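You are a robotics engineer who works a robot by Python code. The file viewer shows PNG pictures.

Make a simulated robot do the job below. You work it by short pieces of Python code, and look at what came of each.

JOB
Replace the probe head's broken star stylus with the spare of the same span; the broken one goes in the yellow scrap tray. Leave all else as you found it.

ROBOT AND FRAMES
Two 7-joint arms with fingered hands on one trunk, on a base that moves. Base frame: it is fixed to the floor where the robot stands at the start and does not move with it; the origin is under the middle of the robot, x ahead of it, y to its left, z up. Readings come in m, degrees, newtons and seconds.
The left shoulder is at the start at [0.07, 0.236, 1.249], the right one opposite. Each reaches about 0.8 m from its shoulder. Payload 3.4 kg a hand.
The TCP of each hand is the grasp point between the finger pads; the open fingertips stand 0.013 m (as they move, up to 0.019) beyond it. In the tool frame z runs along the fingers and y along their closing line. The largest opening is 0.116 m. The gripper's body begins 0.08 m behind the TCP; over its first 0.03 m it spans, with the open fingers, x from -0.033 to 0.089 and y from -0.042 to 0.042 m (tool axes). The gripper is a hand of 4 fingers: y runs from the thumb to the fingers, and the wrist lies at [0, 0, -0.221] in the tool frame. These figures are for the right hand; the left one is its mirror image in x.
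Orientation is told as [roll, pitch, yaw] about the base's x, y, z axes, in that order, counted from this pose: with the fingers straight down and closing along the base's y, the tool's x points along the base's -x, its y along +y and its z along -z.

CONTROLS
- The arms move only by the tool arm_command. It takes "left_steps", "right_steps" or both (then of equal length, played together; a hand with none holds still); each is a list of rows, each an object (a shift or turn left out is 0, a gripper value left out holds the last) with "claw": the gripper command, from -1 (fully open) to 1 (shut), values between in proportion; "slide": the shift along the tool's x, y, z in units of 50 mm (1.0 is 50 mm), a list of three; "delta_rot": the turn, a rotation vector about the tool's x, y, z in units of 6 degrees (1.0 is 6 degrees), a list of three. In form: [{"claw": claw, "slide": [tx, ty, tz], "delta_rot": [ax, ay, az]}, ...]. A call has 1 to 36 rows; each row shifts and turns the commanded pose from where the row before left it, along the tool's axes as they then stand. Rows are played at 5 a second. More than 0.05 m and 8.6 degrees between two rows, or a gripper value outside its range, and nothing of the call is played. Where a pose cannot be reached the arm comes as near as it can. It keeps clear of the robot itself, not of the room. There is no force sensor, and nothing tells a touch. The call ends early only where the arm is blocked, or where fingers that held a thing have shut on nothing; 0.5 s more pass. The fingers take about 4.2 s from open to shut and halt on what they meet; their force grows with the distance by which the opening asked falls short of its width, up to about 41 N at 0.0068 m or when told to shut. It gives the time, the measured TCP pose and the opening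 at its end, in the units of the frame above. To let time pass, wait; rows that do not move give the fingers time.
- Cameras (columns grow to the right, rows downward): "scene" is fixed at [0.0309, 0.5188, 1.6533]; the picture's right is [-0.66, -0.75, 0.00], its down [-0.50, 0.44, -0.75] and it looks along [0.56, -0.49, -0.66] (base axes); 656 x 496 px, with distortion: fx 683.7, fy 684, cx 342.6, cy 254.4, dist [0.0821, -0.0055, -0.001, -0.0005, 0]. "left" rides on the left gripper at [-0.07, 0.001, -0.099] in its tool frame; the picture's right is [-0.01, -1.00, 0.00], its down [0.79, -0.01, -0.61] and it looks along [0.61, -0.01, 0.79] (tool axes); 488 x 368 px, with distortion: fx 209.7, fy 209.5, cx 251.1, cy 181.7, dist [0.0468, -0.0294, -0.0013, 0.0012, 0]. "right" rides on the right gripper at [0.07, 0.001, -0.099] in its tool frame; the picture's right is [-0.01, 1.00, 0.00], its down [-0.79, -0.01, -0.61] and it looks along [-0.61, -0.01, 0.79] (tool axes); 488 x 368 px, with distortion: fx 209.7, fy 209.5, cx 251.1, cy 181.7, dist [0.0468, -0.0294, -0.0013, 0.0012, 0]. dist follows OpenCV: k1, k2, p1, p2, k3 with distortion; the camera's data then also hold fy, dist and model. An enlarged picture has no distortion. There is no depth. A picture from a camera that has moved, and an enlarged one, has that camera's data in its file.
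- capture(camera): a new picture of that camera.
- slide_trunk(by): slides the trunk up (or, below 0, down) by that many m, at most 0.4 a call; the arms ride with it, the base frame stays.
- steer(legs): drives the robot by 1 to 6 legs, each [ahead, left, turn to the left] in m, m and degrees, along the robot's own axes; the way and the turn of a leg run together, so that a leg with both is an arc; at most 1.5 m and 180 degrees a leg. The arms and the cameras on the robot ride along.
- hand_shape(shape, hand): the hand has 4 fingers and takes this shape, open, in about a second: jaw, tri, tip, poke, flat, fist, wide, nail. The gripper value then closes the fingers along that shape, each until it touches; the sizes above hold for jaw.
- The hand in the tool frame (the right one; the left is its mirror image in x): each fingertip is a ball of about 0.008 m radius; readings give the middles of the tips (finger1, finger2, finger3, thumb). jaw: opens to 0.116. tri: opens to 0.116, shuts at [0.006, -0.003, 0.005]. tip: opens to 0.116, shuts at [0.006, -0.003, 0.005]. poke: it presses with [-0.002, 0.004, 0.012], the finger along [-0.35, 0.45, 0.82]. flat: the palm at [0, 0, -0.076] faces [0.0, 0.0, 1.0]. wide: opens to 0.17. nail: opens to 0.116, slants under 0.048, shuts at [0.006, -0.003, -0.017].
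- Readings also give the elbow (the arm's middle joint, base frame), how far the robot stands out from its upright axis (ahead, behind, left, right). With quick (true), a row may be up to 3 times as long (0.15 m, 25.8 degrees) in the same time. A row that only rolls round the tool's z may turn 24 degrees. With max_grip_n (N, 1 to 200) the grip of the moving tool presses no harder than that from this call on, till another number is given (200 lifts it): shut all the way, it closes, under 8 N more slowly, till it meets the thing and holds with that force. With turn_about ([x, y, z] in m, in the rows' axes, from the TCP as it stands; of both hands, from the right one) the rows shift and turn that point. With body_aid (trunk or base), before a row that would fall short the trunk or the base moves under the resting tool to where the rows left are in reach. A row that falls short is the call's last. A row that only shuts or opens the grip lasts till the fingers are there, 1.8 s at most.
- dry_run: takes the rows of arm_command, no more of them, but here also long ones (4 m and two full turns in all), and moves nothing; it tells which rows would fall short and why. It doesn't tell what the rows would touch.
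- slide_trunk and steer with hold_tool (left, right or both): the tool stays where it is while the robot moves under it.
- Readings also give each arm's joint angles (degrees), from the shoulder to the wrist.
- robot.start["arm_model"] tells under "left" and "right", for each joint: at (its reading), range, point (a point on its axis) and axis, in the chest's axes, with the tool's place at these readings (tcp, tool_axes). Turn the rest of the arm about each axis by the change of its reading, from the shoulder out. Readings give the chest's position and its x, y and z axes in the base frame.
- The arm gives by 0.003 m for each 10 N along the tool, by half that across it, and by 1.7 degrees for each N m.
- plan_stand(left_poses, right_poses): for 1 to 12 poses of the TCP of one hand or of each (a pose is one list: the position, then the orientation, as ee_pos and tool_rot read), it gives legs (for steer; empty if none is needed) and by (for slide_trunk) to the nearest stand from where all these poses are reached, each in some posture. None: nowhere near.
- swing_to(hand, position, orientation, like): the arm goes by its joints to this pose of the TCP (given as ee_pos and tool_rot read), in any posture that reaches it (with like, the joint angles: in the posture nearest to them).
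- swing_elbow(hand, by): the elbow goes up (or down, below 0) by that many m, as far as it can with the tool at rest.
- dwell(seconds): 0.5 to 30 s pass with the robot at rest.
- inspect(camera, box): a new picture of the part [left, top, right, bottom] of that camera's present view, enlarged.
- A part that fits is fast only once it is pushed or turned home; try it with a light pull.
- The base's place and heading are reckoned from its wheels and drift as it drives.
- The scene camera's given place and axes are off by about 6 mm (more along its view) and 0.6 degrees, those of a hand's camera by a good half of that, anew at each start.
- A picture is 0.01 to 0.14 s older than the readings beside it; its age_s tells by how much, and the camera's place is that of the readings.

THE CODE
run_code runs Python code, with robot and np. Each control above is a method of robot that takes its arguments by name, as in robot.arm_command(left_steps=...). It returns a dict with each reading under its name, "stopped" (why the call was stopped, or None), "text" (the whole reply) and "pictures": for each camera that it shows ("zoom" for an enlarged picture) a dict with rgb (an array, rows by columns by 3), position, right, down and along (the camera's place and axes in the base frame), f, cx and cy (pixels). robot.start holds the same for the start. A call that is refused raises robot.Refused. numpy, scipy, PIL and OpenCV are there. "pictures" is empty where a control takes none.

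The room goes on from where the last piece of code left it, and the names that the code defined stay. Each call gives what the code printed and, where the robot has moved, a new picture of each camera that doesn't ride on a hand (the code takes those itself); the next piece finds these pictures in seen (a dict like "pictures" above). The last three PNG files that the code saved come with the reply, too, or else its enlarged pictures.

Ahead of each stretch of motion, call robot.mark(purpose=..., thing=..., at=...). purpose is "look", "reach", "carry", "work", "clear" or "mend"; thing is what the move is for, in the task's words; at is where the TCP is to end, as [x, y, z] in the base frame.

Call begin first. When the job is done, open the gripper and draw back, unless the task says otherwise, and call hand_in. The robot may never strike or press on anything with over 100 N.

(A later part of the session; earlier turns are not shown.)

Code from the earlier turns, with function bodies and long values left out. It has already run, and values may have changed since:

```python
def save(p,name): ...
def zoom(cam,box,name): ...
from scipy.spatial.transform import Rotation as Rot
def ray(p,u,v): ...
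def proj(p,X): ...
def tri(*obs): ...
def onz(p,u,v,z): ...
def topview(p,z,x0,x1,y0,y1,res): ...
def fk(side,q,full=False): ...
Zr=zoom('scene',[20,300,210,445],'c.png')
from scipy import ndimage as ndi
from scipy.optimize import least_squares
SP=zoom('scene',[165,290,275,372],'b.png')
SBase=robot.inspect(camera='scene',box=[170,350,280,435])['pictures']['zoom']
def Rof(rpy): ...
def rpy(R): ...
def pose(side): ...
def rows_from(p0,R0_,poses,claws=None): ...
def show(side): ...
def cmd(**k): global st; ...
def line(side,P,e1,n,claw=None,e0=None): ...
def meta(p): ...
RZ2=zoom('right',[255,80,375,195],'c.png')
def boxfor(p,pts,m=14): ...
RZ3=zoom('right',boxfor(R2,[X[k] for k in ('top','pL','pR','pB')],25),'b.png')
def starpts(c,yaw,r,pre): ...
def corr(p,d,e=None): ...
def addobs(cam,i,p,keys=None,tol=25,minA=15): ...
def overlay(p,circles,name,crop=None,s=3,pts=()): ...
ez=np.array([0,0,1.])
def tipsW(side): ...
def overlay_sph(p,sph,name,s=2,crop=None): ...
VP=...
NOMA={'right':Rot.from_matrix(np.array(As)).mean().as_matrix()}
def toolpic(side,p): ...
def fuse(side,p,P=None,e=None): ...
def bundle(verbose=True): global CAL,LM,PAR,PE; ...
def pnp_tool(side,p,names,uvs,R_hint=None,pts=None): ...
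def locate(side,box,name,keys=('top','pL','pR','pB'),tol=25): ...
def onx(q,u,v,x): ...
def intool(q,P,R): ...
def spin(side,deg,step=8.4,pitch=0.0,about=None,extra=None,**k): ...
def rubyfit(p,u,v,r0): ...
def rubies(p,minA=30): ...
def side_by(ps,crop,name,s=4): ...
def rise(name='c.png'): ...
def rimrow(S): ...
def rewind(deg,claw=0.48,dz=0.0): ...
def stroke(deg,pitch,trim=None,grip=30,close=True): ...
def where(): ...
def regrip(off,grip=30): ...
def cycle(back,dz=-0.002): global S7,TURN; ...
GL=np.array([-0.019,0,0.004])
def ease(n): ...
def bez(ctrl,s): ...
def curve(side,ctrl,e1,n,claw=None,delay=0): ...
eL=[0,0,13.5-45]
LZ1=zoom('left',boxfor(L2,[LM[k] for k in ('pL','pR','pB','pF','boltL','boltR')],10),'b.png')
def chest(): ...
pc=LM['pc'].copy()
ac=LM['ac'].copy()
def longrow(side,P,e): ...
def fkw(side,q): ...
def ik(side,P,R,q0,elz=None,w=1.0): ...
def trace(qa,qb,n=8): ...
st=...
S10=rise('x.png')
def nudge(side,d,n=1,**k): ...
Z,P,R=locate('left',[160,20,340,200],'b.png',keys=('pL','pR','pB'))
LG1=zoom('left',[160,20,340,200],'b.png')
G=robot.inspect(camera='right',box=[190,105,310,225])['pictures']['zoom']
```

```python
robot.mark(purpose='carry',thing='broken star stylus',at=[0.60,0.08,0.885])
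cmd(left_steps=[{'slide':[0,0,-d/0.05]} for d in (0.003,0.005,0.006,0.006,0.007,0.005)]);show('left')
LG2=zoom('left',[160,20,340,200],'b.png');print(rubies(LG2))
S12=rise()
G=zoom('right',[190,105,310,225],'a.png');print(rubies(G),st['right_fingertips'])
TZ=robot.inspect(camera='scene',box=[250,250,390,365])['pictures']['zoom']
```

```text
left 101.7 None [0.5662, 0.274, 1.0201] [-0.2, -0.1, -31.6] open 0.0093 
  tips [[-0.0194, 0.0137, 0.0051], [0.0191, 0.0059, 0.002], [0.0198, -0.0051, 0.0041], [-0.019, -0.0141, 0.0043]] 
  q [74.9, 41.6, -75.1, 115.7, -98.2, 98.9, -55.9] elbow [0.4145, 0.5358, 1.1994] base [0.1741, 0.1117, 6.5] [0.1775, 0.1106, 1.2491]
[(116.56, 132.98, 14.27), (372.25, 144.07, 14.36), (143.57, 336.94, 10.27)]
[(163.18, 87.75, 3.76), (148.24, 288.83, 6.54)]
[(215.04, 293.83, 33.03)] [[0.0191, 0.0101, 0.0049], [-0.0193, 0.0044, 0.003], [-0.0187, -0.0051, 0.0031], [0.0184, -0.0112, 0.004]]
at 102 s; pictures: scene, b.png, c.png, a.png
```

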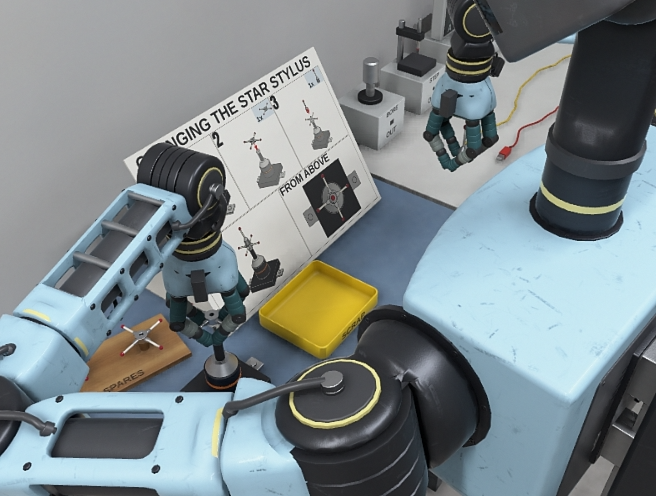

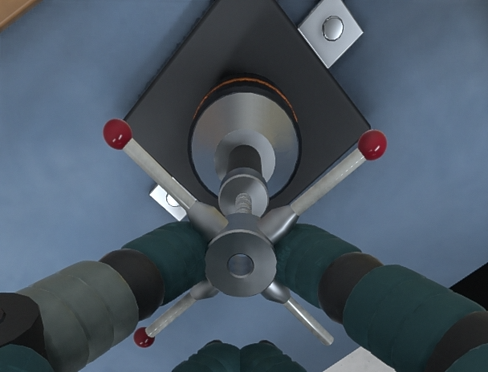

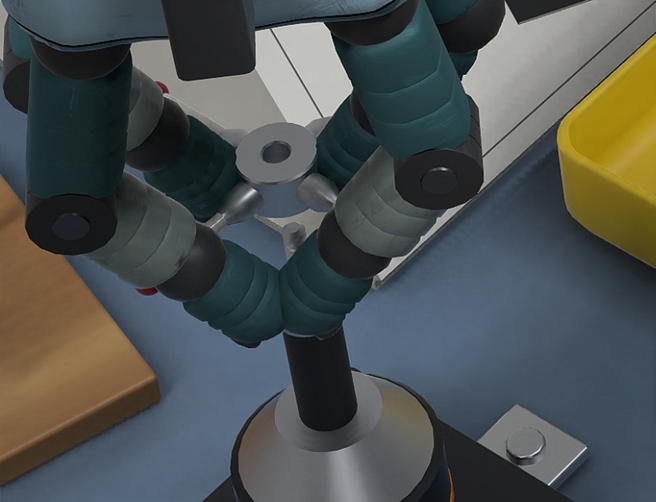

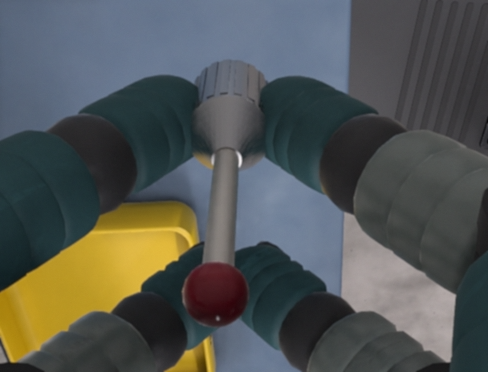

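```python
save(TZ,'a.png');save(SBase,'b.png')
qz=corr(Zr,CAL['scene'])
print('rack top corner FR',tri((qz,586,182),(corr(fuse('right',RZ2,*VP['right',1]),CAL['right']),162,220)))
print('rack bottom corner FR',tri((qz,586,196),(corr(fuse('right',RZ2,*VP['right',1]),CAL['right']),160,214)))
q3=corr(fuse('right',RZ3,*VP['right',2]),CAL['right'])
print('card BL',tri((corr(SP,CAL['scene']),379,288),(q3,312,253)),'rack',tri((qz,586,182),(q3,365,144)))
print('tab corner',tri((qz,569,415),(corr(fuse('left',LZ1,[0.5668, 0.2715, 1.0643],[0.2, 0.0, -31.4]),CAL['left']),120,255)))
RT=zoom('right',[60,130,260,290],'c.png')
```

```text
rack top corner FR (array([0.6714, 0.2655, 0.8707]), [0.0015, 0.0015])
rack bottom corner FR (array([0.6728, 0.266 , 0.86  ]), [0.0009, 0.0009])
card BL (array([0.6641, 0.2051, 0.8629]), [0.0003, 0.0003]) rack (array([0.6713, 0.2651, 0.869 ]), [0.0006, 0.0006])
tab corner (array([0.5779, 0.3306, 0.8644]), [0.0, 0.0])
at 102 s; pictures: a.png, b.png, c.png
```

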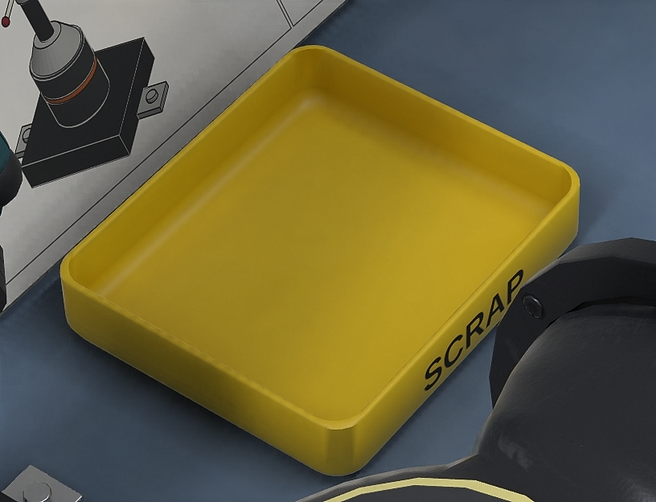

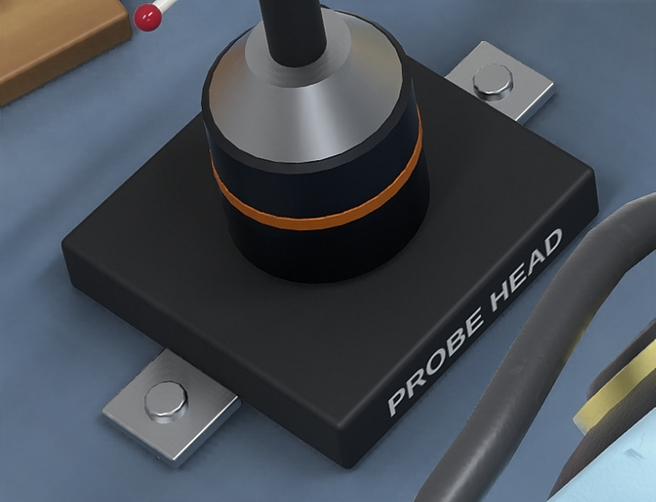

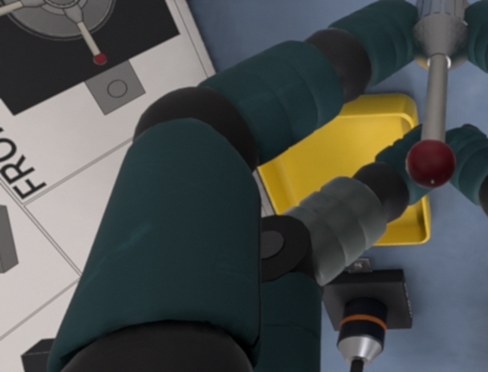

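```python
qt=corr(TZ,CAL['scene']);cs=[onz(qt,u,v,0.886) for u,v in [(338,429),(580,180),(312,43),(60,270)]];tc=np.mean(cs,0);print(cs,tc,onz(qt,340,477,0.86))
HUB=np.array([-0.019,0,0.0045])
Pt=np.r_[tc[:2],0.8755]-Rof(eL)@HUB;p0,_=pose('left')
rows=curve('left',[[p0[0]+0.005,p0[1]-0.08,p0[2]+0.012],np.r_[Pt[:2],1.02],Pt+ez*0.012],eL,13)
d=robot.dry_run(left_steps=rows)['text'];print(d);assert 'short' not in d
robot.mark(purpose='carry',thing='broken star stylus',at=list(Pt))
cmd(left_steps=rows);show('left')
r=robot.capture(camera='left');L3=r['pictures']['left'];save(L3,'a.png')
TZ2=zoom('scene',[250,250,390,365],'b.png')
```

```text
[array([0.538 , 0.1246, 0.886 ]), array([ 0.57  , -0.0153,  0.886 ]), array([0.6906, 0.011 , 0.886 ]), array([0.6579, 0.1519, 0.886 ])] [0.6141 0.068  0.886 ] [0.5387 0.1241 0.86  ]
every row is in reach
left fingertips at the last pose, as now bent (base frame): [[0.623, 0.08, 0.886], [0.586, 0.093, 0.889], [0.58, 0.083, 0.887], [0.608, 0.056, 0.887]]
left 104.7 None [0.6002, 0.0778, 0.8932] [0.4, -0.1, -31.1] open 0.0093 
  tips [[-0.0194, 0.0137, 0.0051], [0.0191, 0.0059, 0.002], [0.0198, -0.0051, 0.0041], [-0.019, -0.0141, 0.0043]] 
  q [68.8, 0.7, -89.9, 77.3, -111.2, 85.4, -49.8] elbow [0.4718, 0.3569, 1.1525] base [0.1741, 0.1117, 6.5] [0.1766, 0.1092, 1.2502]
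at 105 s; pictures: scene, a.png, b.png
```

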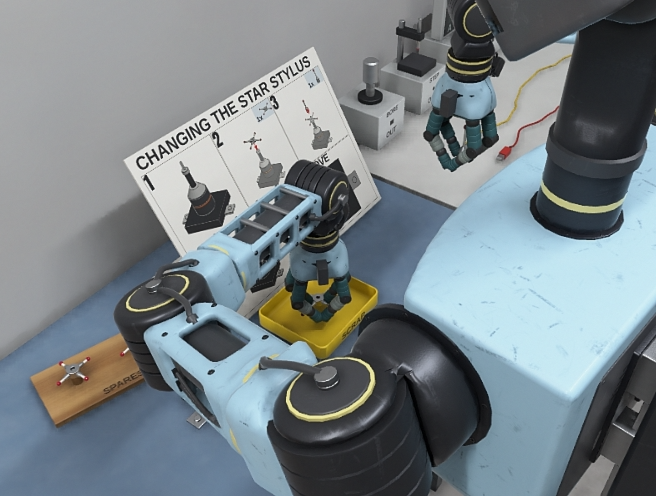

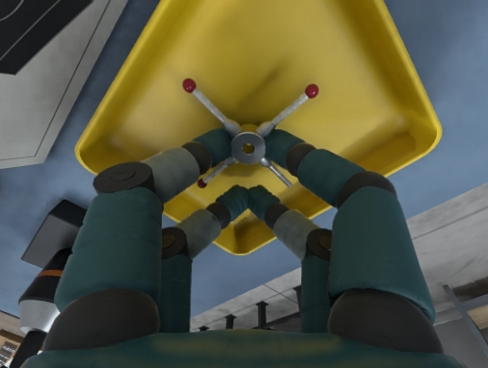

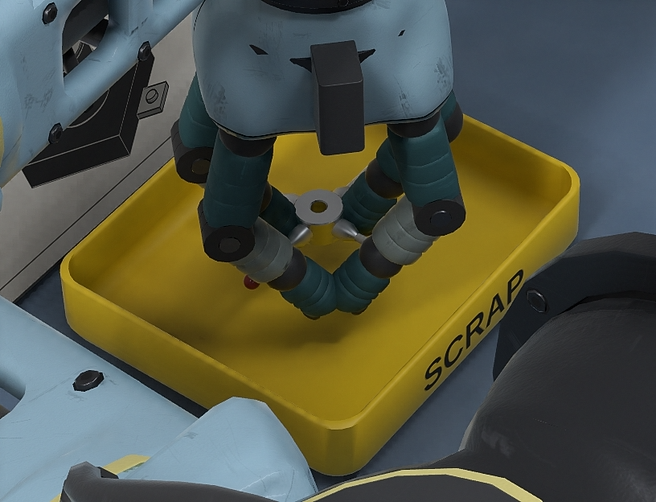

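```python
p0,R_=pose('left')
rows=curve('left',[p0+[0.004,0.001,-0.0155]],eL,3)+[{},{'claw':0.56}]
cmd(left_steps=rows);show('left')
r=robot.capture(camera='left');L3=r['pictures']['left'];save(L3,'a.png')
TZ2=zoom('scene',[250,250,390,365],'b.png')
```

```text
left 106.9 None [0.6034, 0.0801, 0.8756] [-0.1, 0.2, -31.6] open 0.0234 
  tips [[-0.0186, 0.0127, 0.0021], [0.0189, 0.0084, -0.0001], [0.0187, -0.0084, -0.0006], [-0.0189, -0.0164, 0.003]] 
  q [67.5, 0.1, -90.7, 74.2, -111.4, 83.3, -52.3] elbow [0.4705, 0.3538, 1.1429] base [0.174, 0.1117, 6.5] [0.1765, 0.109, 1.2501]
at 107 s; pictures: scene, a.png, b.png
```

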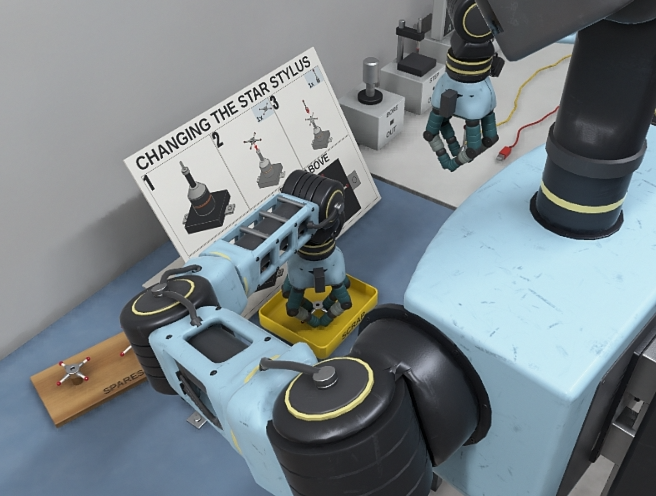

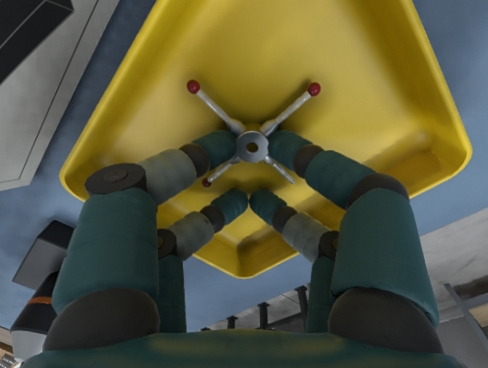

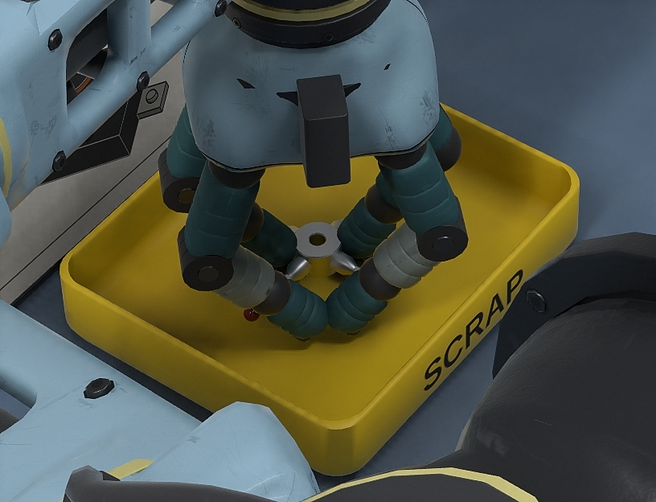

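```python
robot.mark(purpose='clear',thing='broken star stylus',at=[0.603,0.08,0.90])
cmd(left_steps=[{'slide':[0,0,-0.002/0.05]},{'slide':[0,0,-0.002/0.05]}]);show('left')
r=robot.capture(camera='left');L3=r['pictures']['left'];save(L3,'a.png')
TZ2=zoom('scene',[250,250,390,365],'b.png')
```

```text
left 108.1 None [0.6035, 0.0789, 0.8801] [0.0, 0.2, -31.6] open 0.0241 
  tips [[-0.0189, 0.0223, 0.0056], [0.0193, 0.0207, 0.005], [0.0188, -0.0207, 0.0053], [-0.0193, -0.0206, 0.0056]] 
  q [67.8, 0.0, -90.5, 74.4, -111.2, 83.7, -52.2] elbow [0.4713, 0.3512, 1.1451] base [0.1741, 0.1117, 6.5] [0.1765, 0.1092, 1.2502]
at 108 s; pictures: scene, a.png, b.png
```

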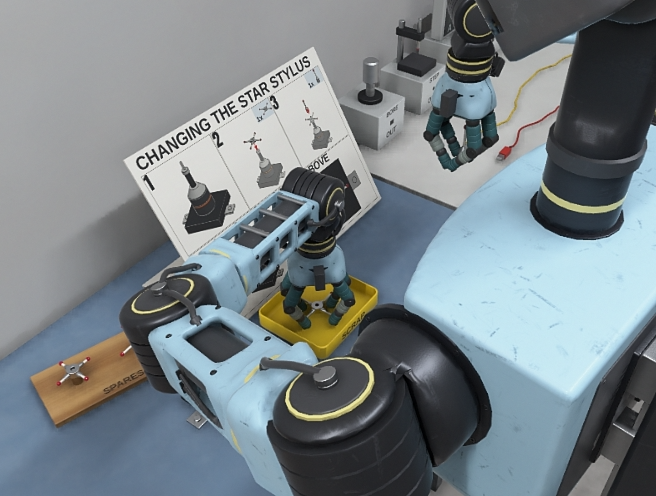

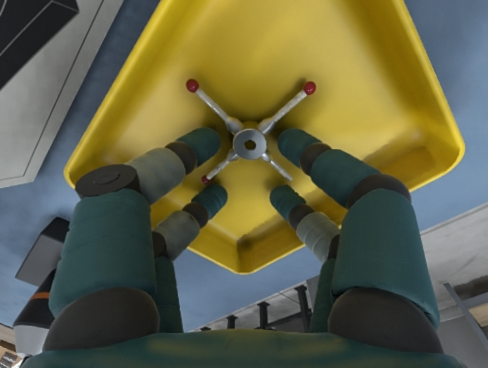

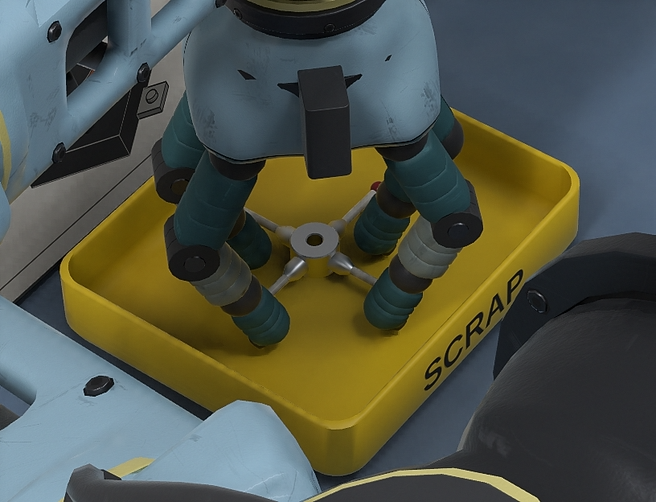

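```python
nb=np.array([np.cos(np.radians(13.5)),np.sin(np.radians(13.5)),0]);tb=np.cross(ez,nb)
CB=np.array([0.6641,0.2051,0.86]);cu=nb*np.sin(np.radians(29))+ez*np.cos(np.radians(29))
CARD=np.array([CB-tb*a+cu*b for a in np.arange(0,0.42,0.005) for b in np.arange(0,0.32,0.005)])
PROBE=np.array([np.r_[pc[:2],z]+r_*np.array([np.cos(a),np.sin(a),0]) for z,r_ in [(0.998,.003),(0.98,.009),(0.96,.007),(0.94,.012),(0.925,.025),(0.9,.025),(0.878,.06)] for a in np.arange(0,6.28,0.4)])
HAND=np.array([[x,y,z] for x in(-0.027,0.027) for y,z in[(0.03,0.016),(-0.03,0.016),(0.06,-0.04),(-0.06,-0.04),(0,0.016)]]+[[x,y,z] for x in (-0.089,-0.03,0.033) for y in (-0.042,0,0.042) for z in (-0.08,-0.11,-0.15)]+[[-0.049,0.03,0.008],[-0.049,-0.03,0.008]])
from scipy.spatial import cKDTree
KC,KP=cKDTree(CARD),cKDTree(PROBE)
def clearance(side,rows):
    p,R=pose(side);out=[]
    for r_ in rows:
        p=p+R@np.array(r_.get('slide',[0,0,0]))*0.05;R=R@Rot.from_rotvec(np.array(r_.get('delta_rot',[0,0,0]))*6,degrees=True).as_matrix()
        H=p+(HAND*[1 if side=='left' else -1,1,1])@R.T;out.append(np.r_[p,KC.query(H)[0].min(),KP.query(H)[0].min(),np.linalg.norm(r_.get('slide',0))])
    return np.array(out)
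eA=[0,0,PAR[29]-45];PA=ac-Rof(eA)@np.array([-0.0205,0,0.0045])
rows=curve('left',[[0.603,0.07,1.10],[0.56,0.20,1.12],[0.70,0.345,1.09],PA+ez*0.03],eA,17)
c=clearance('left',rows);print(c.round(3))
d=robot.dry_run(left_steps=rows)['text'];print(d);assert 'short' not in d and c[:,3].min()>0.009 and c[:,4].min()>0.025
robot.mark(purpose='reach',thing='spare star stylus of the same span',at=list(PA))
cmd(left_steps=rows);show('left')
r=robot.capture(camera='left');L4=r['pictures']['left'];save(L4,'a.png')
Z,P,R=locate('left',[160,20,340,200],'b.png',keys=('aL','aR','aB','aF'));print('hub in tool',R.T@(ac-P))
SA2=zoom('scene',[92,298,202,380],'c.png')
```

```text
[[0.603 0.079 0.909 0.049 0.087 0.577]
 [0.602 0.081 0.942 0.065 0.096 0.656]
 [0.601 0.087 0.975 0.081 0.111 0.681]
 [0.599 0.098 1.007 0.095 0.111 0.668]
 [0.599 0.115 1.034 0.105 0.108 0.638]
 [0.601 0.136 1.056 0.11  0.095 0.61 ]
 [0.605 0.161 1.071 0.109 0.084 0.598]
 [0.612 0.189 1.079 0.1   0.075 0.605]
 [0.623 0.218 1.08  0.086 0.073 0.621]
 [0.637 0.246 1.075 0.074 0.067 0.634]
 [0.652 0.272 1.063 0.064 0.056 0.634]
 [0.667 0.293 1.045 0.057 0.056 0.621]
 [0.68  0.308 1.024 0.045 0.065 0.597]
 [0.691 0.318 1.    0.03  0.07  0.569]
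 [0.699 0.323 0.974 0.017 0.066 0.537]
 [0.703 0.324 0.95  0.016 0.064 0.495]
 [0.705 0.322 0.929 0.014 0.05  0.428]]
every row is in reach
left fingertips at the last pose, as now bent (base frame): [[0.732, 0.332, 0.923], [0.698, 0.349, 0.923], [0.678, 0.312, 0.923], [0.712, 0.294, 0.923]]
left 112.0 None [0.7047, 0.3223, 0.9275] [-0.1, 0.2, -28.4] open 0.0256 
  tips [[-0.0189, 0.0216, 0.0043], [0.0193, 0.0207, 0.005], [0.0188, -0.0207, 0.0053], [-0.0193, -0.0206, 0.0056]] 
  q [76.1, 29.2, -86.4, 73.7, -100.8, 83.6, -80.0] elbow [0.4491, 0.4883, 1.1885] base [0.1741, 0.1117, 6.5] [0.1764, 0.11, 1.2488]
['aB', 'aR'] [(141.34, 95.54), (348.35, 98.03)] chi 1.1 TCP [0.7039 0.3228 0.9279] [ -0.0992   0.201  -28.3956]
hub in tool [-0.0222 -0.0004  0.0335]
at 112 s; pictures: scene, a.png, b.png, c.png
```

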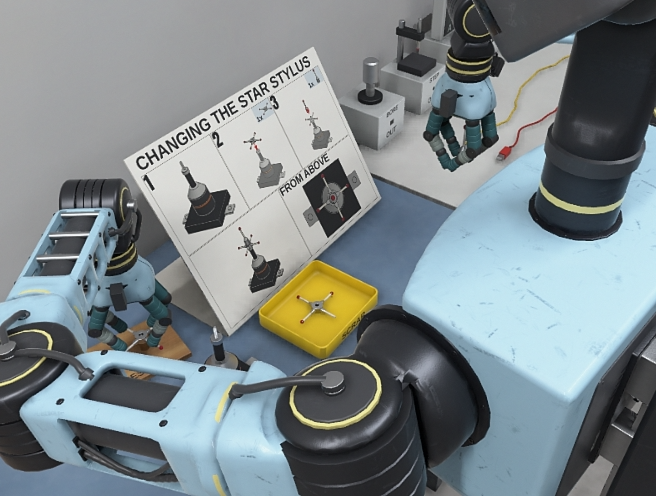

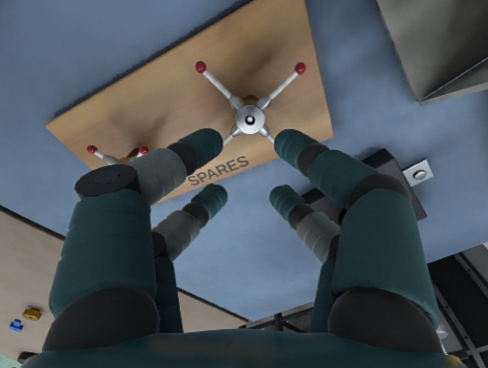

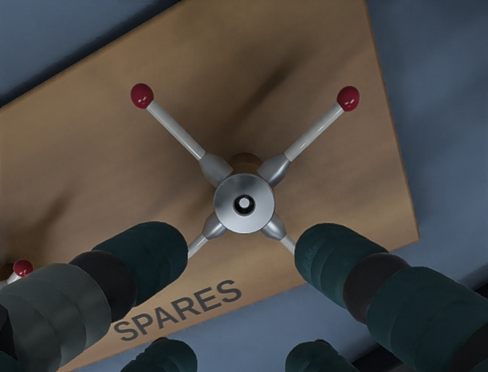

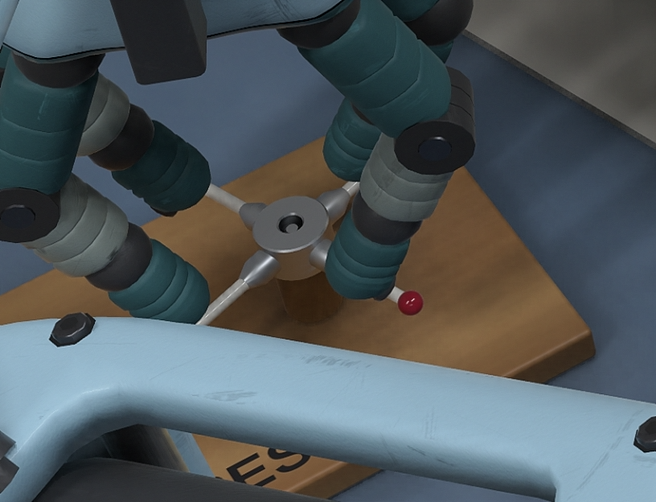

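```python
nudge('left',[-0.0013,-0.0006,0.029],6);show('left')
Z,P,R=locate('left',[160,20,340,200],'b.png',keys=('aL','aR','aB','aF'));hub=R.T@(ac-P);print('hub in tool',hub)
SA2=zoom('scene',[92,298,202,380],'c.png');print(rubies(SA2))
```

```text
left 113.6 None [0.705, 0.3199, 0.8986] [0.0, 0.2, -28.4] open 0.0256 
  tips [[-0.0189, 0.0216, 0.0043], [0.0193, 0.0207, 0.005], [0.0188, -0.0207, 0.0053], [-0.0193, -0.0206, 0.0056]] 
  q [73.6, 27.5, -87.6, 70.6, -102.2, 80.4, -80.9] elbow [0.4464, 0.4768, 1.1773] base [0.1741, 0.1117, 6.5] [0.1763, 0.1099, 1.2488]
['aB', 'aR', 'aF'] [(111.46, 131.09), (366.49, 134.01), (333.1, 335.92)] chi 2.0 TCP [0.7053 0.3208 0.8993] [ -0.0011   0.2035 -28.387 ]
hub in tool [-0.0199  0.0006  0.0049]
[(178.07, 177.49, 7.68)]
at 114 s; pictures: scene, b.png, c.png
```

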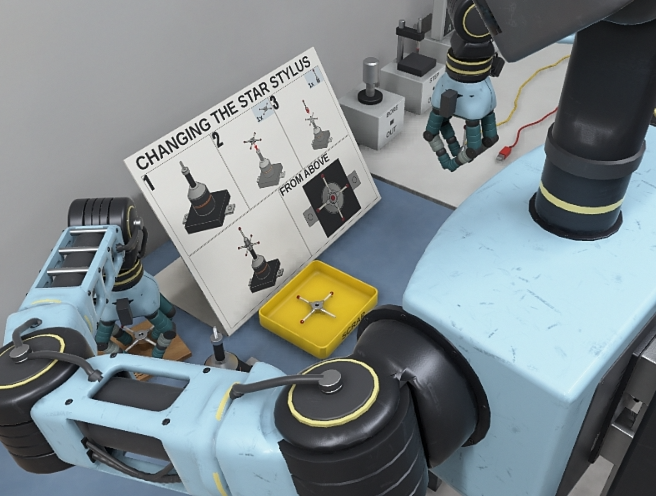

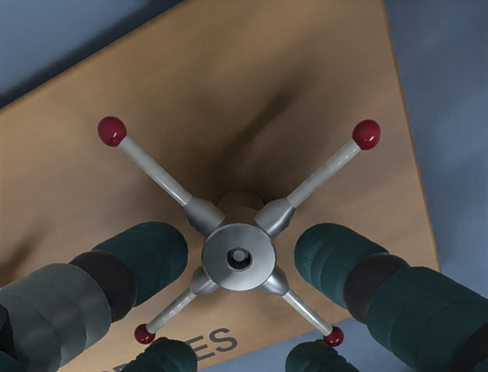

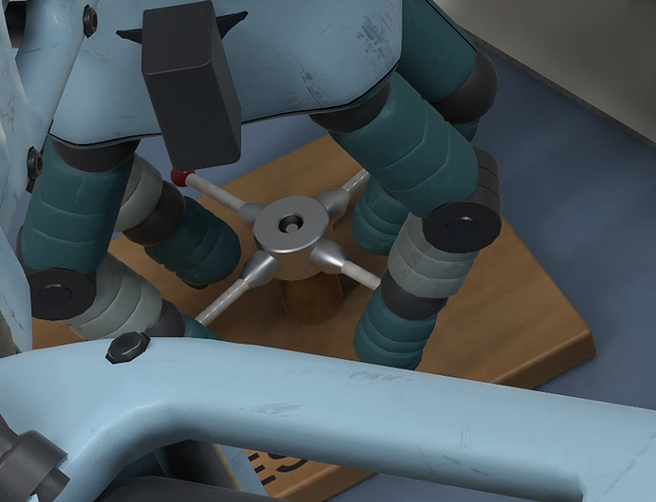

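```python
cmd(left_steps=[{'slide':[-0.0006/0.05,0.0005/0.05,0.0004/0.05]},{'claw':1.0}],max_grip_n=12);show('left')
LG3=zoom('left',[160,20,340,200],'a.png');rb=rubies(LG3);print(rb)
assert len(rb)==4 and abs(st['left_fingertips'][0][1]-0.0142)<0.002 and abs(st['left_fingertips'][3][1]+0.0142)<0.002
robot.mark(purpose='carry',thing='spare star stylus of the same span',at=list(pc-Rof(eL)@HUB))
cmd(left_steps=[{'slide':[0,0,-d/0.05]} for d in (0.003,0.005,0.007,0.008)]);show('left')
LG4=zoom('left',[160,20,340,200],'b.png');print(rubies(LG4))
SA2=zoom('scene',[92,298,202,380],'c.png')
def star_in_hand(Z):
    rb=rubies(Z);q=corr(toolpic('left',Z),CAL['left']);r_=PAR[22]
    loc=np.array([[sx*r_/2**.5,sy*r_/2**.5,0] for sx in (-1,1) for sy in (1,-1)]);pairs=[]
    for l in loc:
        uv=proj(q,HUB+l);b=min(rb,key=lambda a:np.hypot(a[0]-uv[0],a[1]-uv[1]))
        if np.hypot(b[0]-uv[0],b[1]-uv[1])<30: pairs.append((l,np.array(b[:2])))
    f=least_squares(lambda x:np.concatenate([proj(q,x[:3]+Rot.from_rotvec(x[3:],degrees=True).apply(l))-uv for l,uv in pairs]),np.r_[HUB,0,0,0],x_scale='jac')
    print('star in hand',len(pairs),f.x,'res',np.abs(f.fun).max().round(2));return f.x[:3],Rot.from_rotvec(f.x[3:],degrees=True).as_matrix()
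for z_ in (Z,LG3,LG4): star_in_hand(z_)
```

```text
left 115.3 None [0.708, 0.3205, 0.8985] [0.0, 0.1, -28.4] open 0.0092 
  tips [[-0.0192, 0.0165, 0.004], [0.0196, 0.0049, 0.0045], [0.0196, -0.0058, 0.0049], [-0.0189, -0.013, 0.0028]] 
  q [73.6, 27.4, -87.5, 70.4, -102.2, 80.4, -81.1] elbow [0.4464, 0.4768, 1.1773] base [0.1741, 0.1117, 6.5] [0.1763, 0.1099, 1.2488]
[(108.6, 134.82, 13.8), (364.53, 138.37, 14.13), (142.1, 336.7, 9.32), (331.96, 339.67, 10.24)]
Traceback (most recent call last):
  File "code55", line 3, in <module>
    assert len(rb)==4 and abs(st['left_fingertips'][0][1]-0.0142)<0.002 and abs(st['left_fingertips'][3][1]+0.0142)<0.002
           ^^^^^^^^^^^^^^^^^^^^^^^^^^^^^^^^^^^^^^^^^^^^^^^^^^^^^^^^^^^^^^^^^^^^^^^^^^^^^^^^^^^^^^^^^^^^^^^^^^^^^^^^^^^^^^
AssertionError
at 115 s; pictures: scene, a.png
```

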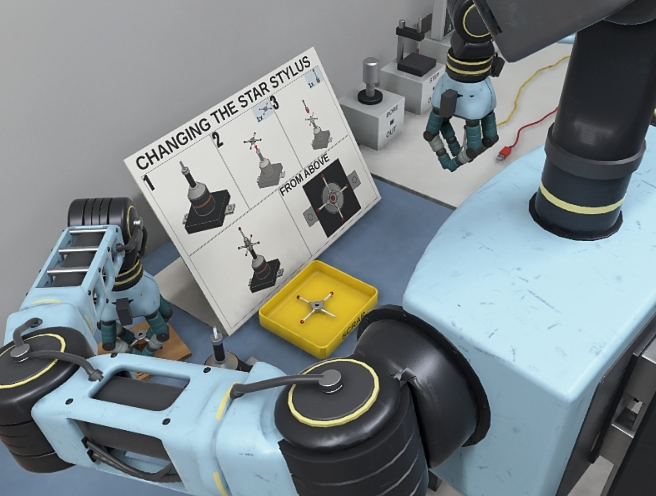

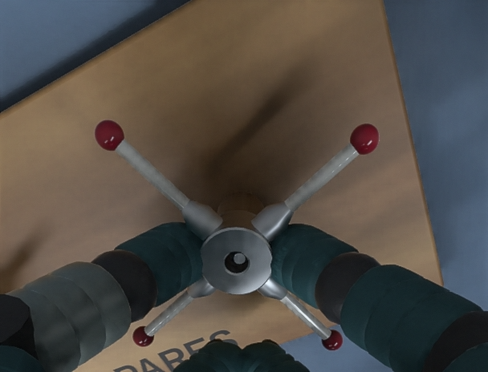

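```python
def star_in_hand(Z):
    rb=rubies(Z);q=corr(toolpic('left',Z),CAL['left']);r_=PAR[22]
    loc=np.array([[sx*r_/2**.5,sy*r_/2**.5,0] for sx in (-1,1) for sy in (1,-1)]);pairs=[]
    for l in loc:
        uv=proj(q,HUB+l);b=min(rb,key=lambda a:np.hypot(a[0]-uv[0],a[1]-uv[1]))
        if np.hypot(b[0]-uv[0],b[1]-uv[1])<30: pairs.append((l,np.array(b[:2])))
    f=least_squares(lambda x:np.concatenate([proj(q,x[:3]+Rot.from_rotvec(x[3:],degrees=True).apply(l))-uv for l,uv in pairs]),np.r_[HUB,0,0,0],x_scale='jac')
    print('star in hand',len(pairs),f.x,'res',np.abs(f.fun).max().round(2));return f.x[:3],Rot.from_rotvec(f.x[3:],degrees=True).as_matrix()
robot.mark(purpose='carry',thing='spare star stylus of the same span',at=list(pc-Rof(eL)@HUB))
cmd(left_steps=[{'slide':[0,y/0.05,-d/0.05]} for y,d in ((0.0008,0.002),(0,0.004),(0,0.007),(0,0.008))]);show('left')
LG4=zoom('left',[160,20,340,200],'b.png');print(rubies(LG4))
SA2=zoom('scene',[92,298,202,380],'c.png')
for z_ in (Z,LG3,LG4): star_in_hand(z_)
STUD=rise('a.png')
```

```text
left 116.6 None [0.709, 0.322, 0.921] [0.0, 0.1, -28.4] open 0.0091 
  tips [[-0.0196, 0.0149, 0.0043], [0.0196, 0.0049, 0.0045], [0.0196, -0.0058, 0.0049], [-0.0189, -0.013, 0.0028]] 
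  q [75.5, 28.3, -86.7, 71.9, -101.2, 82.6, -80.7] elbow [0.4483, 0.4823, 1.1885] base [0.1741, 0.1117, 6.5] [0.1763, 0.1099, 1.2488]
[(108.85, 133.74, 13.66), (365.03, 138.11, 14.0), (9.29, 287.65, 5.03), (142.12, 336.06, 9.31), (332.29, 340.06, 10.22)]
star in hand 4 [-0.0199  0.0005  0.0046 -1.5715  0.2384  0.4668] res 0.25
star in hand 4 [-0.0193  0.0011  0.004   0.2384 -0.4     0.205 ] res 0.32
star in hand 4 [-0.0195  0.0011  0.004   0.7293 -0.3072  0.2368] res 0.34
[]
at 117 s; pictures: scene, b.png, c.png, a.png
```

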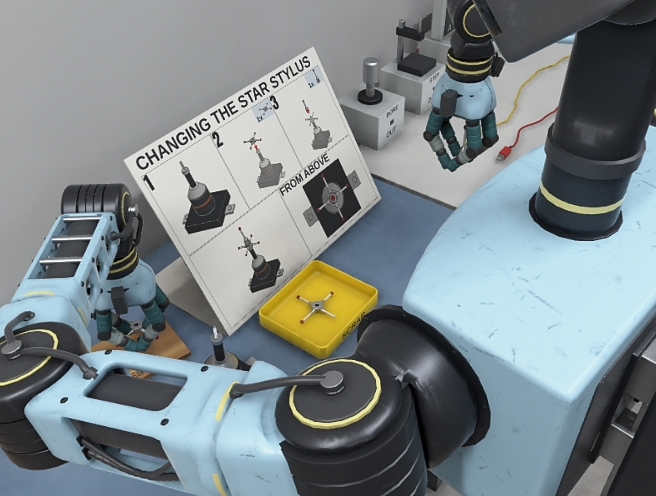

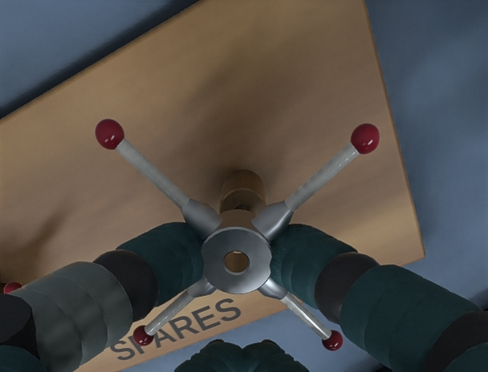

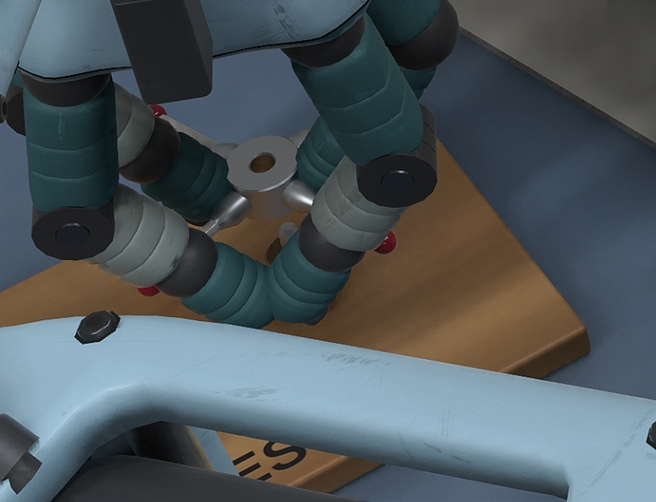

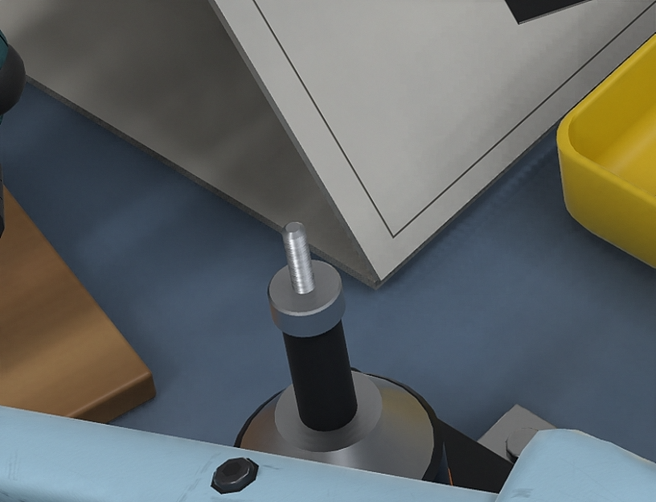

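```python
HUB,RS=star_in_hand(LG4)
eP=[0,0,13.45-45+0.2];PP=pc-Rof(eP)@HUB
p0,_=pose('left')
rows=curve('left',[[0.706,0.326,1.05],[0.66,0.32,1.07],PP+ez*0.085,PP+ez*0.029],eP,13)
c=clearance('left',rows);print(c.round(3))
d=robot.dry_run(left_steps=rows)['text'];print(d);assert 'short' not in d and c[:,3].min()>0.009
cmd(left_steps=rows);show('left')
LH1=zoom('left',[160,20,340,200],'b.png');star_in_hand(LH1)
SH1=rise()
LH1z=zoom('left',[207,85,288,165],'a.png')
```

```text
star in hand 4 [-0.0195  0.0011  0.004   0.7293 -0.3072  0.2368] res 0.34
[[0.708 0.323 0.944 0.013 0.063 0.457]
 [0.705 0.323 0.97  0.014 0.07  0.525]
 [0.698 0.322 0.996 0.024 0.074 0.531]
 [0.688 0.32  1.018 0.042 0.075 0.503]
 [0.673 0.316 1.036 0.058 0.067 0.471]
 [0.655 0.31  1.049 0.074 0.057 0.457]
 [0.635 0.303 1.056 0.091 0.05  0.455]
 [0.614 0.295 1.057 0.102 0.047 0.444]
 [0.595 0.287 1.054 0.113 0.046 0.409]
 [0.581 0.28  1.047 0.12  0.038 0.351]
 [0.571 0.275 1.037 0.123 0.025 0.288]
 [0.566 0.273 1.027 0.122 0.014 0.238]
 [0.565 0.273 1.017 0.118 0.005 0.197]]
every row is in reach
left fingertips at the last pose, as now bent (base frame): [[0.587, 0.275, 1.012], [0.549, 0.287, 1.012], [0.544, 0.277, 1.012], [0.572, 0.251, 1.012]]
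left 119.7 None [0.5627, 0.2744, 1.0157] [-0.3, 0.2, -31.6] open 0.0091 
  tips [[-0.0196, 0.0149, 0.0043], [0.0196, 0.0049, 0.0045], [0.0196, -0.0058, 0.0049], [-0.0189, -0.013, 0.0028]] 
  q [80.6, 43.0, -81.9, 116.5, -95.2, 94.4, -55.1] elbow [0.4168, 0.5422, 1.2144] base [0.1741, 0.1117, 6.5] [0.1752, 0.1102, 1.2498]
star in hand 4 [-0.0196  0.0011  0.004   1.3678 -0.4964  0.1281] res 0.04
[(423.93, 273.93, 5.02), (153.22, 308.82, 10.85)]
at 120 s; pictures: scene, b.png, c.png, a.png
```

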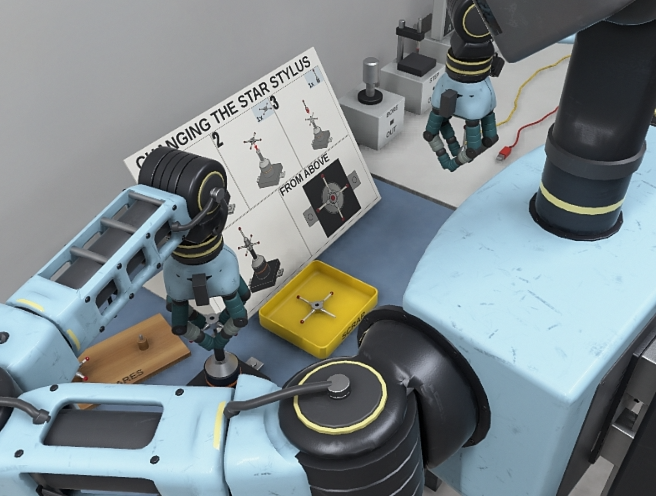

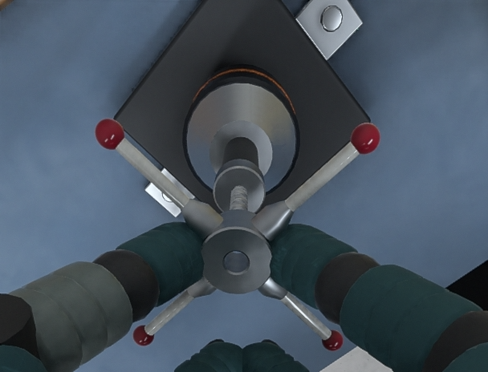

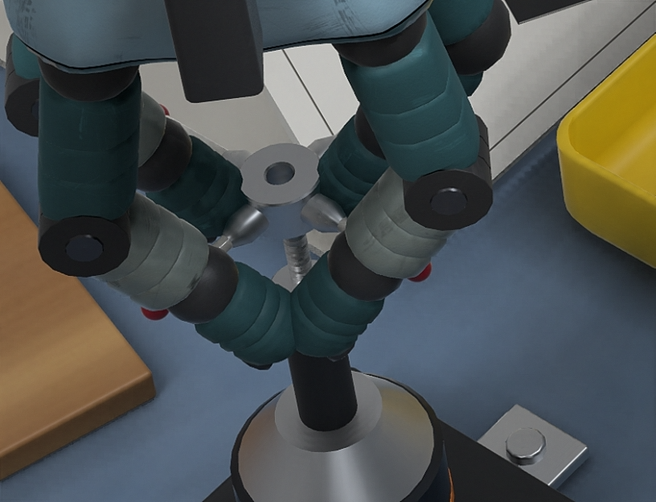

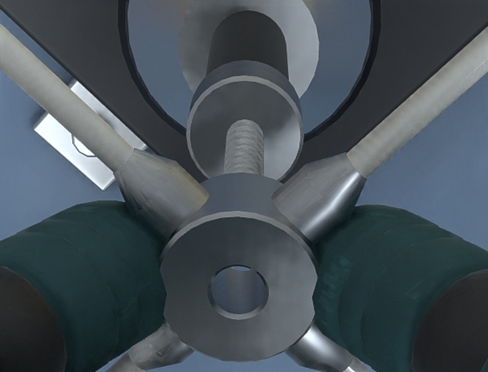

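```python
def edgefit(q,c,rad,ang=(0,360),span=0.0012,freeR=False):
    """shift a horizontal circle in x, y onto the strongest edge"""
    g=ndi.gaussian_filter(np.asarray(q['rgb']).astype(float),(0.8,0.8,0));a=np.radians(np.linspace(ang[0],ang[1],72,endpoint=False))
    U=np.stack([np.cos(a),np.sin(a),0*a],1);C=np.array([q['right'],q['down'],q['along']]).T
    def px(Pw):
        k=(Pw-q['position'])@C;return [q['cy']+q['f']*k[:,1]/k[:,2],q['cx']+q['f']*k[:,0]/k[:,2]]
    h=1.0*np.linalg.norm(c-q['position'])/q['f'];best=None
    for dr in (np.arange(-0.0005,0.00051,0.0001) if freeR else [0]):
      for dx in np.arange(-span,span+1e-9,0.00008):
        for dy in np.arange(-span,span+1e-9,0.00008):
            cc=c+[dx,dy,0];A=px(cc+U*(rad+dr-h));B=px(cc+U*(rad+dr+h))
            s=np.sqrt(np.abs(ndi.map_coordinates(g[...,1],A,order=1)-ndi.map_coordinates(g[...,1],B,order=1))).mean()
            if best is None or s>best[0]: best=(s,cc,rad+dr)
    return best[1],best[2]
qST=corr(STUD,CAL['scene']);col,rc=edgefit(qST,pc-ez*0.0055,0.0076,freeR=True);print('collar',col-pc,rc)
overlay(qST,[(col,rc),(col+ez*0.019,0.0015),(col,0.0024)],'a.png',crop=[250,210,360,345],s=6)
qH=corr(SH1,CAL['scene']);hc=onz(qH,280,173,pc[2]+0.033);hc,rh=edgefit(qH,hc,0.0031,span=0.0006,freeR=True);hc2,rh2=edgefit(qH,hc,0.0086,span=0.0006,freeR=True);print('hole',hc-pc,rh,hc2-pc,rh2)
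overlay(qH,[(hc,rh),(hc2,rh2)],'b.png',crop=[220,130,340,290],s=6)
qT=corr(toolpic('left',LH1z),CAL['left']);ht=onz(qT,238.5,292,0.004-0.0055);ht,rt=edgefit(qT,ht,0.0031,span=0.0005,freeR=True);ct=onz(qT,246,135,0.004+0.033);ct,rct=edgefit(qT,ct,0.0076,ang=(70,290),span=0.0008,freeR=True);print('tool hole',ht,rt,'collar',ct,rct)
overlay(qT,[(ht,rt),(ct,rct),(ht,0.0085)],'c.png',crop=[140,50,340,368],s=3)
```

```text
collar [-0.0005  0.0002 -0.0055] 0.008
hole [-0.0019  0.0015  0.033 ] 0.0031999999999999997 [-0.0019  0.0016  0.033 ] 0.0086
tool hole [-0.0193  0.0011 -0.0015] 0.0031999999999999997 collar [-0.0224  0.0012  0.037 ] 0.0075
at 120 s; pictures: a.png, b.png, c.png
```

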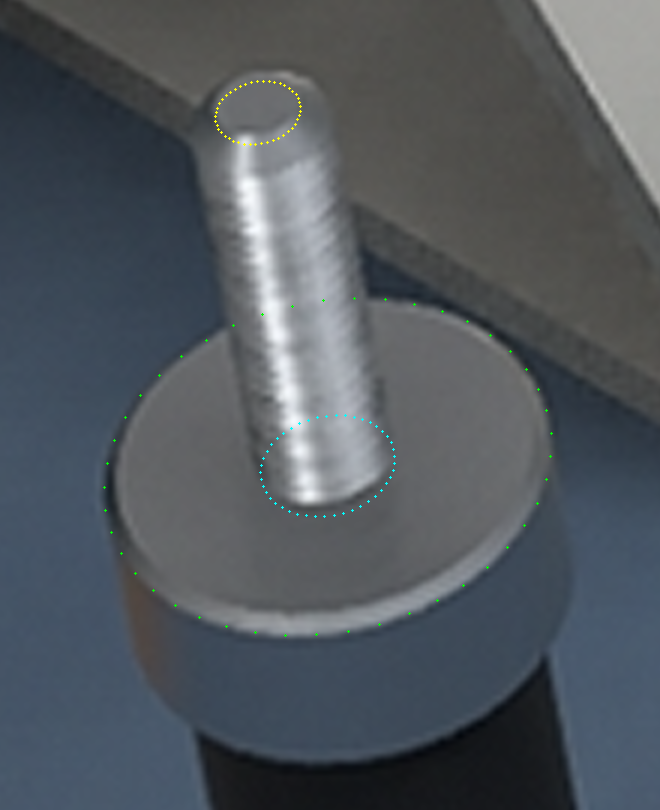

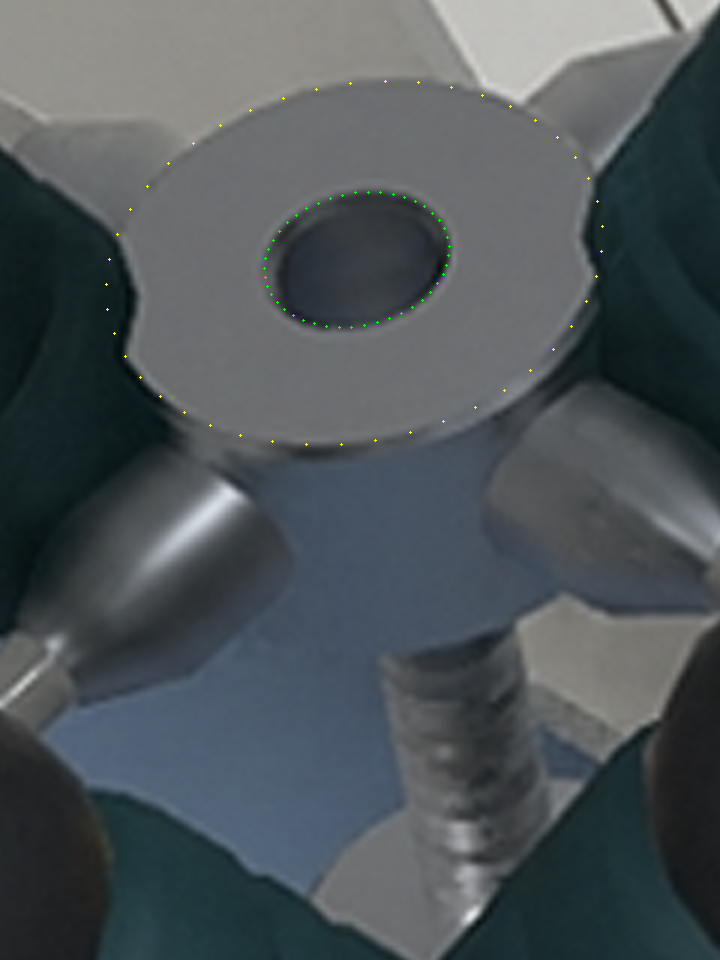

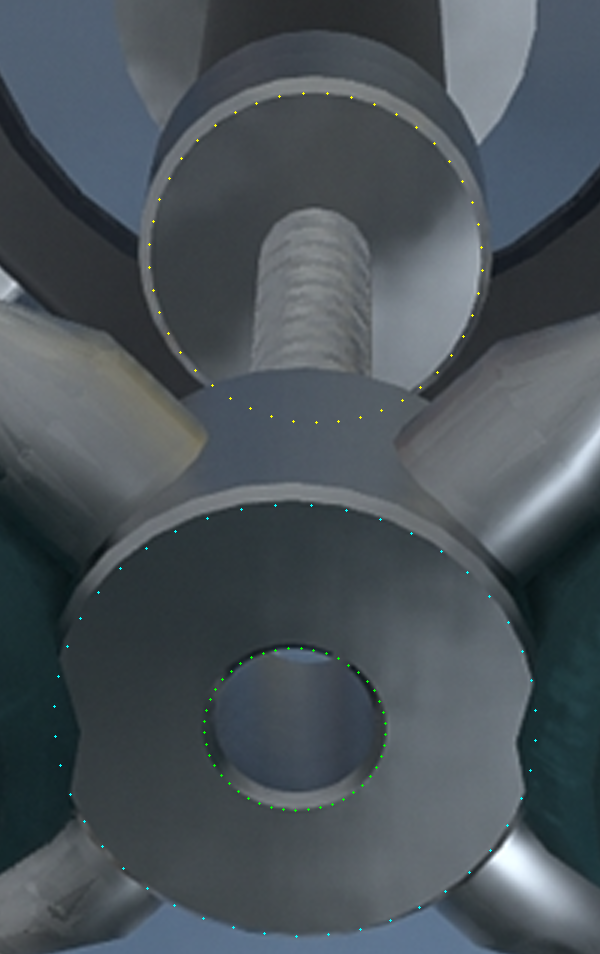

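```python
AX=pc+np.array([-0.0002,0.0001,0])
def hole_vs_stud(h_guess,xy_guess=(0,0),names=('a.png','b.png')):
    Sx=robot.inspect(camera='scene',box=[165,290,275,372])['pictures']['zoom'];Lx=robot.inspect(camera='left',box=[207,85,288,165])['pictures']['zoom']
    qH=corr(Sx,CAL['scene']);qT=corr(toolpic('left',Lx),CAL['left']);_,Rm=pose('left')
    Rm=Rot.from_matrix(np.array([Rm,np.array([Lx['right'],Lx['down'],Lx['along']]).T@NOMA['left'].T])).mean().as_matrix()
    hc,_=edgefit(qH,AX+[xy_guess[0],xy_guess[1],h_guess+0.0055],0.0032,span=0.002)
    ht,_=edgefit(qT,np.array([-0.0193,0.0011,-0.0015]),0.0032,span=0.001)
    ct0=ht+Rm.T@(AX-ez*0.0055-hc);ct,_=edgefit(qT,ct0,0.0075,ang=(90,270),span=0.0015)
    o1=qH['position'];d1=hc-o1;o2=qT['position'];d2=ct-o2
    A=np.c_[d1,Rm@d2];b=AX-ez*0.0055-o1-Rm@(o2-ht);s=np.linalg.lstsq(A,b,rcond=None)[0]
    H1=o1+s[0]*d1;H2=AX-ez*0.0055-Rm@(o2+s[1]*d2-ht)
    overlay(qH,[(hc,0.0032)],names[0],crop=[220,130,370,340],s=4);overlay(qT,[(ht,0.0032),(ct,0.0075)],names[1],crop=[120,50,360,368],s=3)
    print('hub centre vs seat: scene',H1-ez*0.0055-AX,'hand',H2-ez*0.0055-AX,'hole in tool',ht);return (H1+H2)/2-ez*0.0055-AX,Rm
off,Rm=hole_vs_stud(0.0275,(-0.0018,0.0014))
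```

```text
hub centre vs seat: scene [-0.0022  0.0016  0.0281] hand [-0.0023  0.0015  0.0281] hole in tool [-0.0193  0.0011 -0.0015]
at 120 s; pictures: a.png, b.png
```

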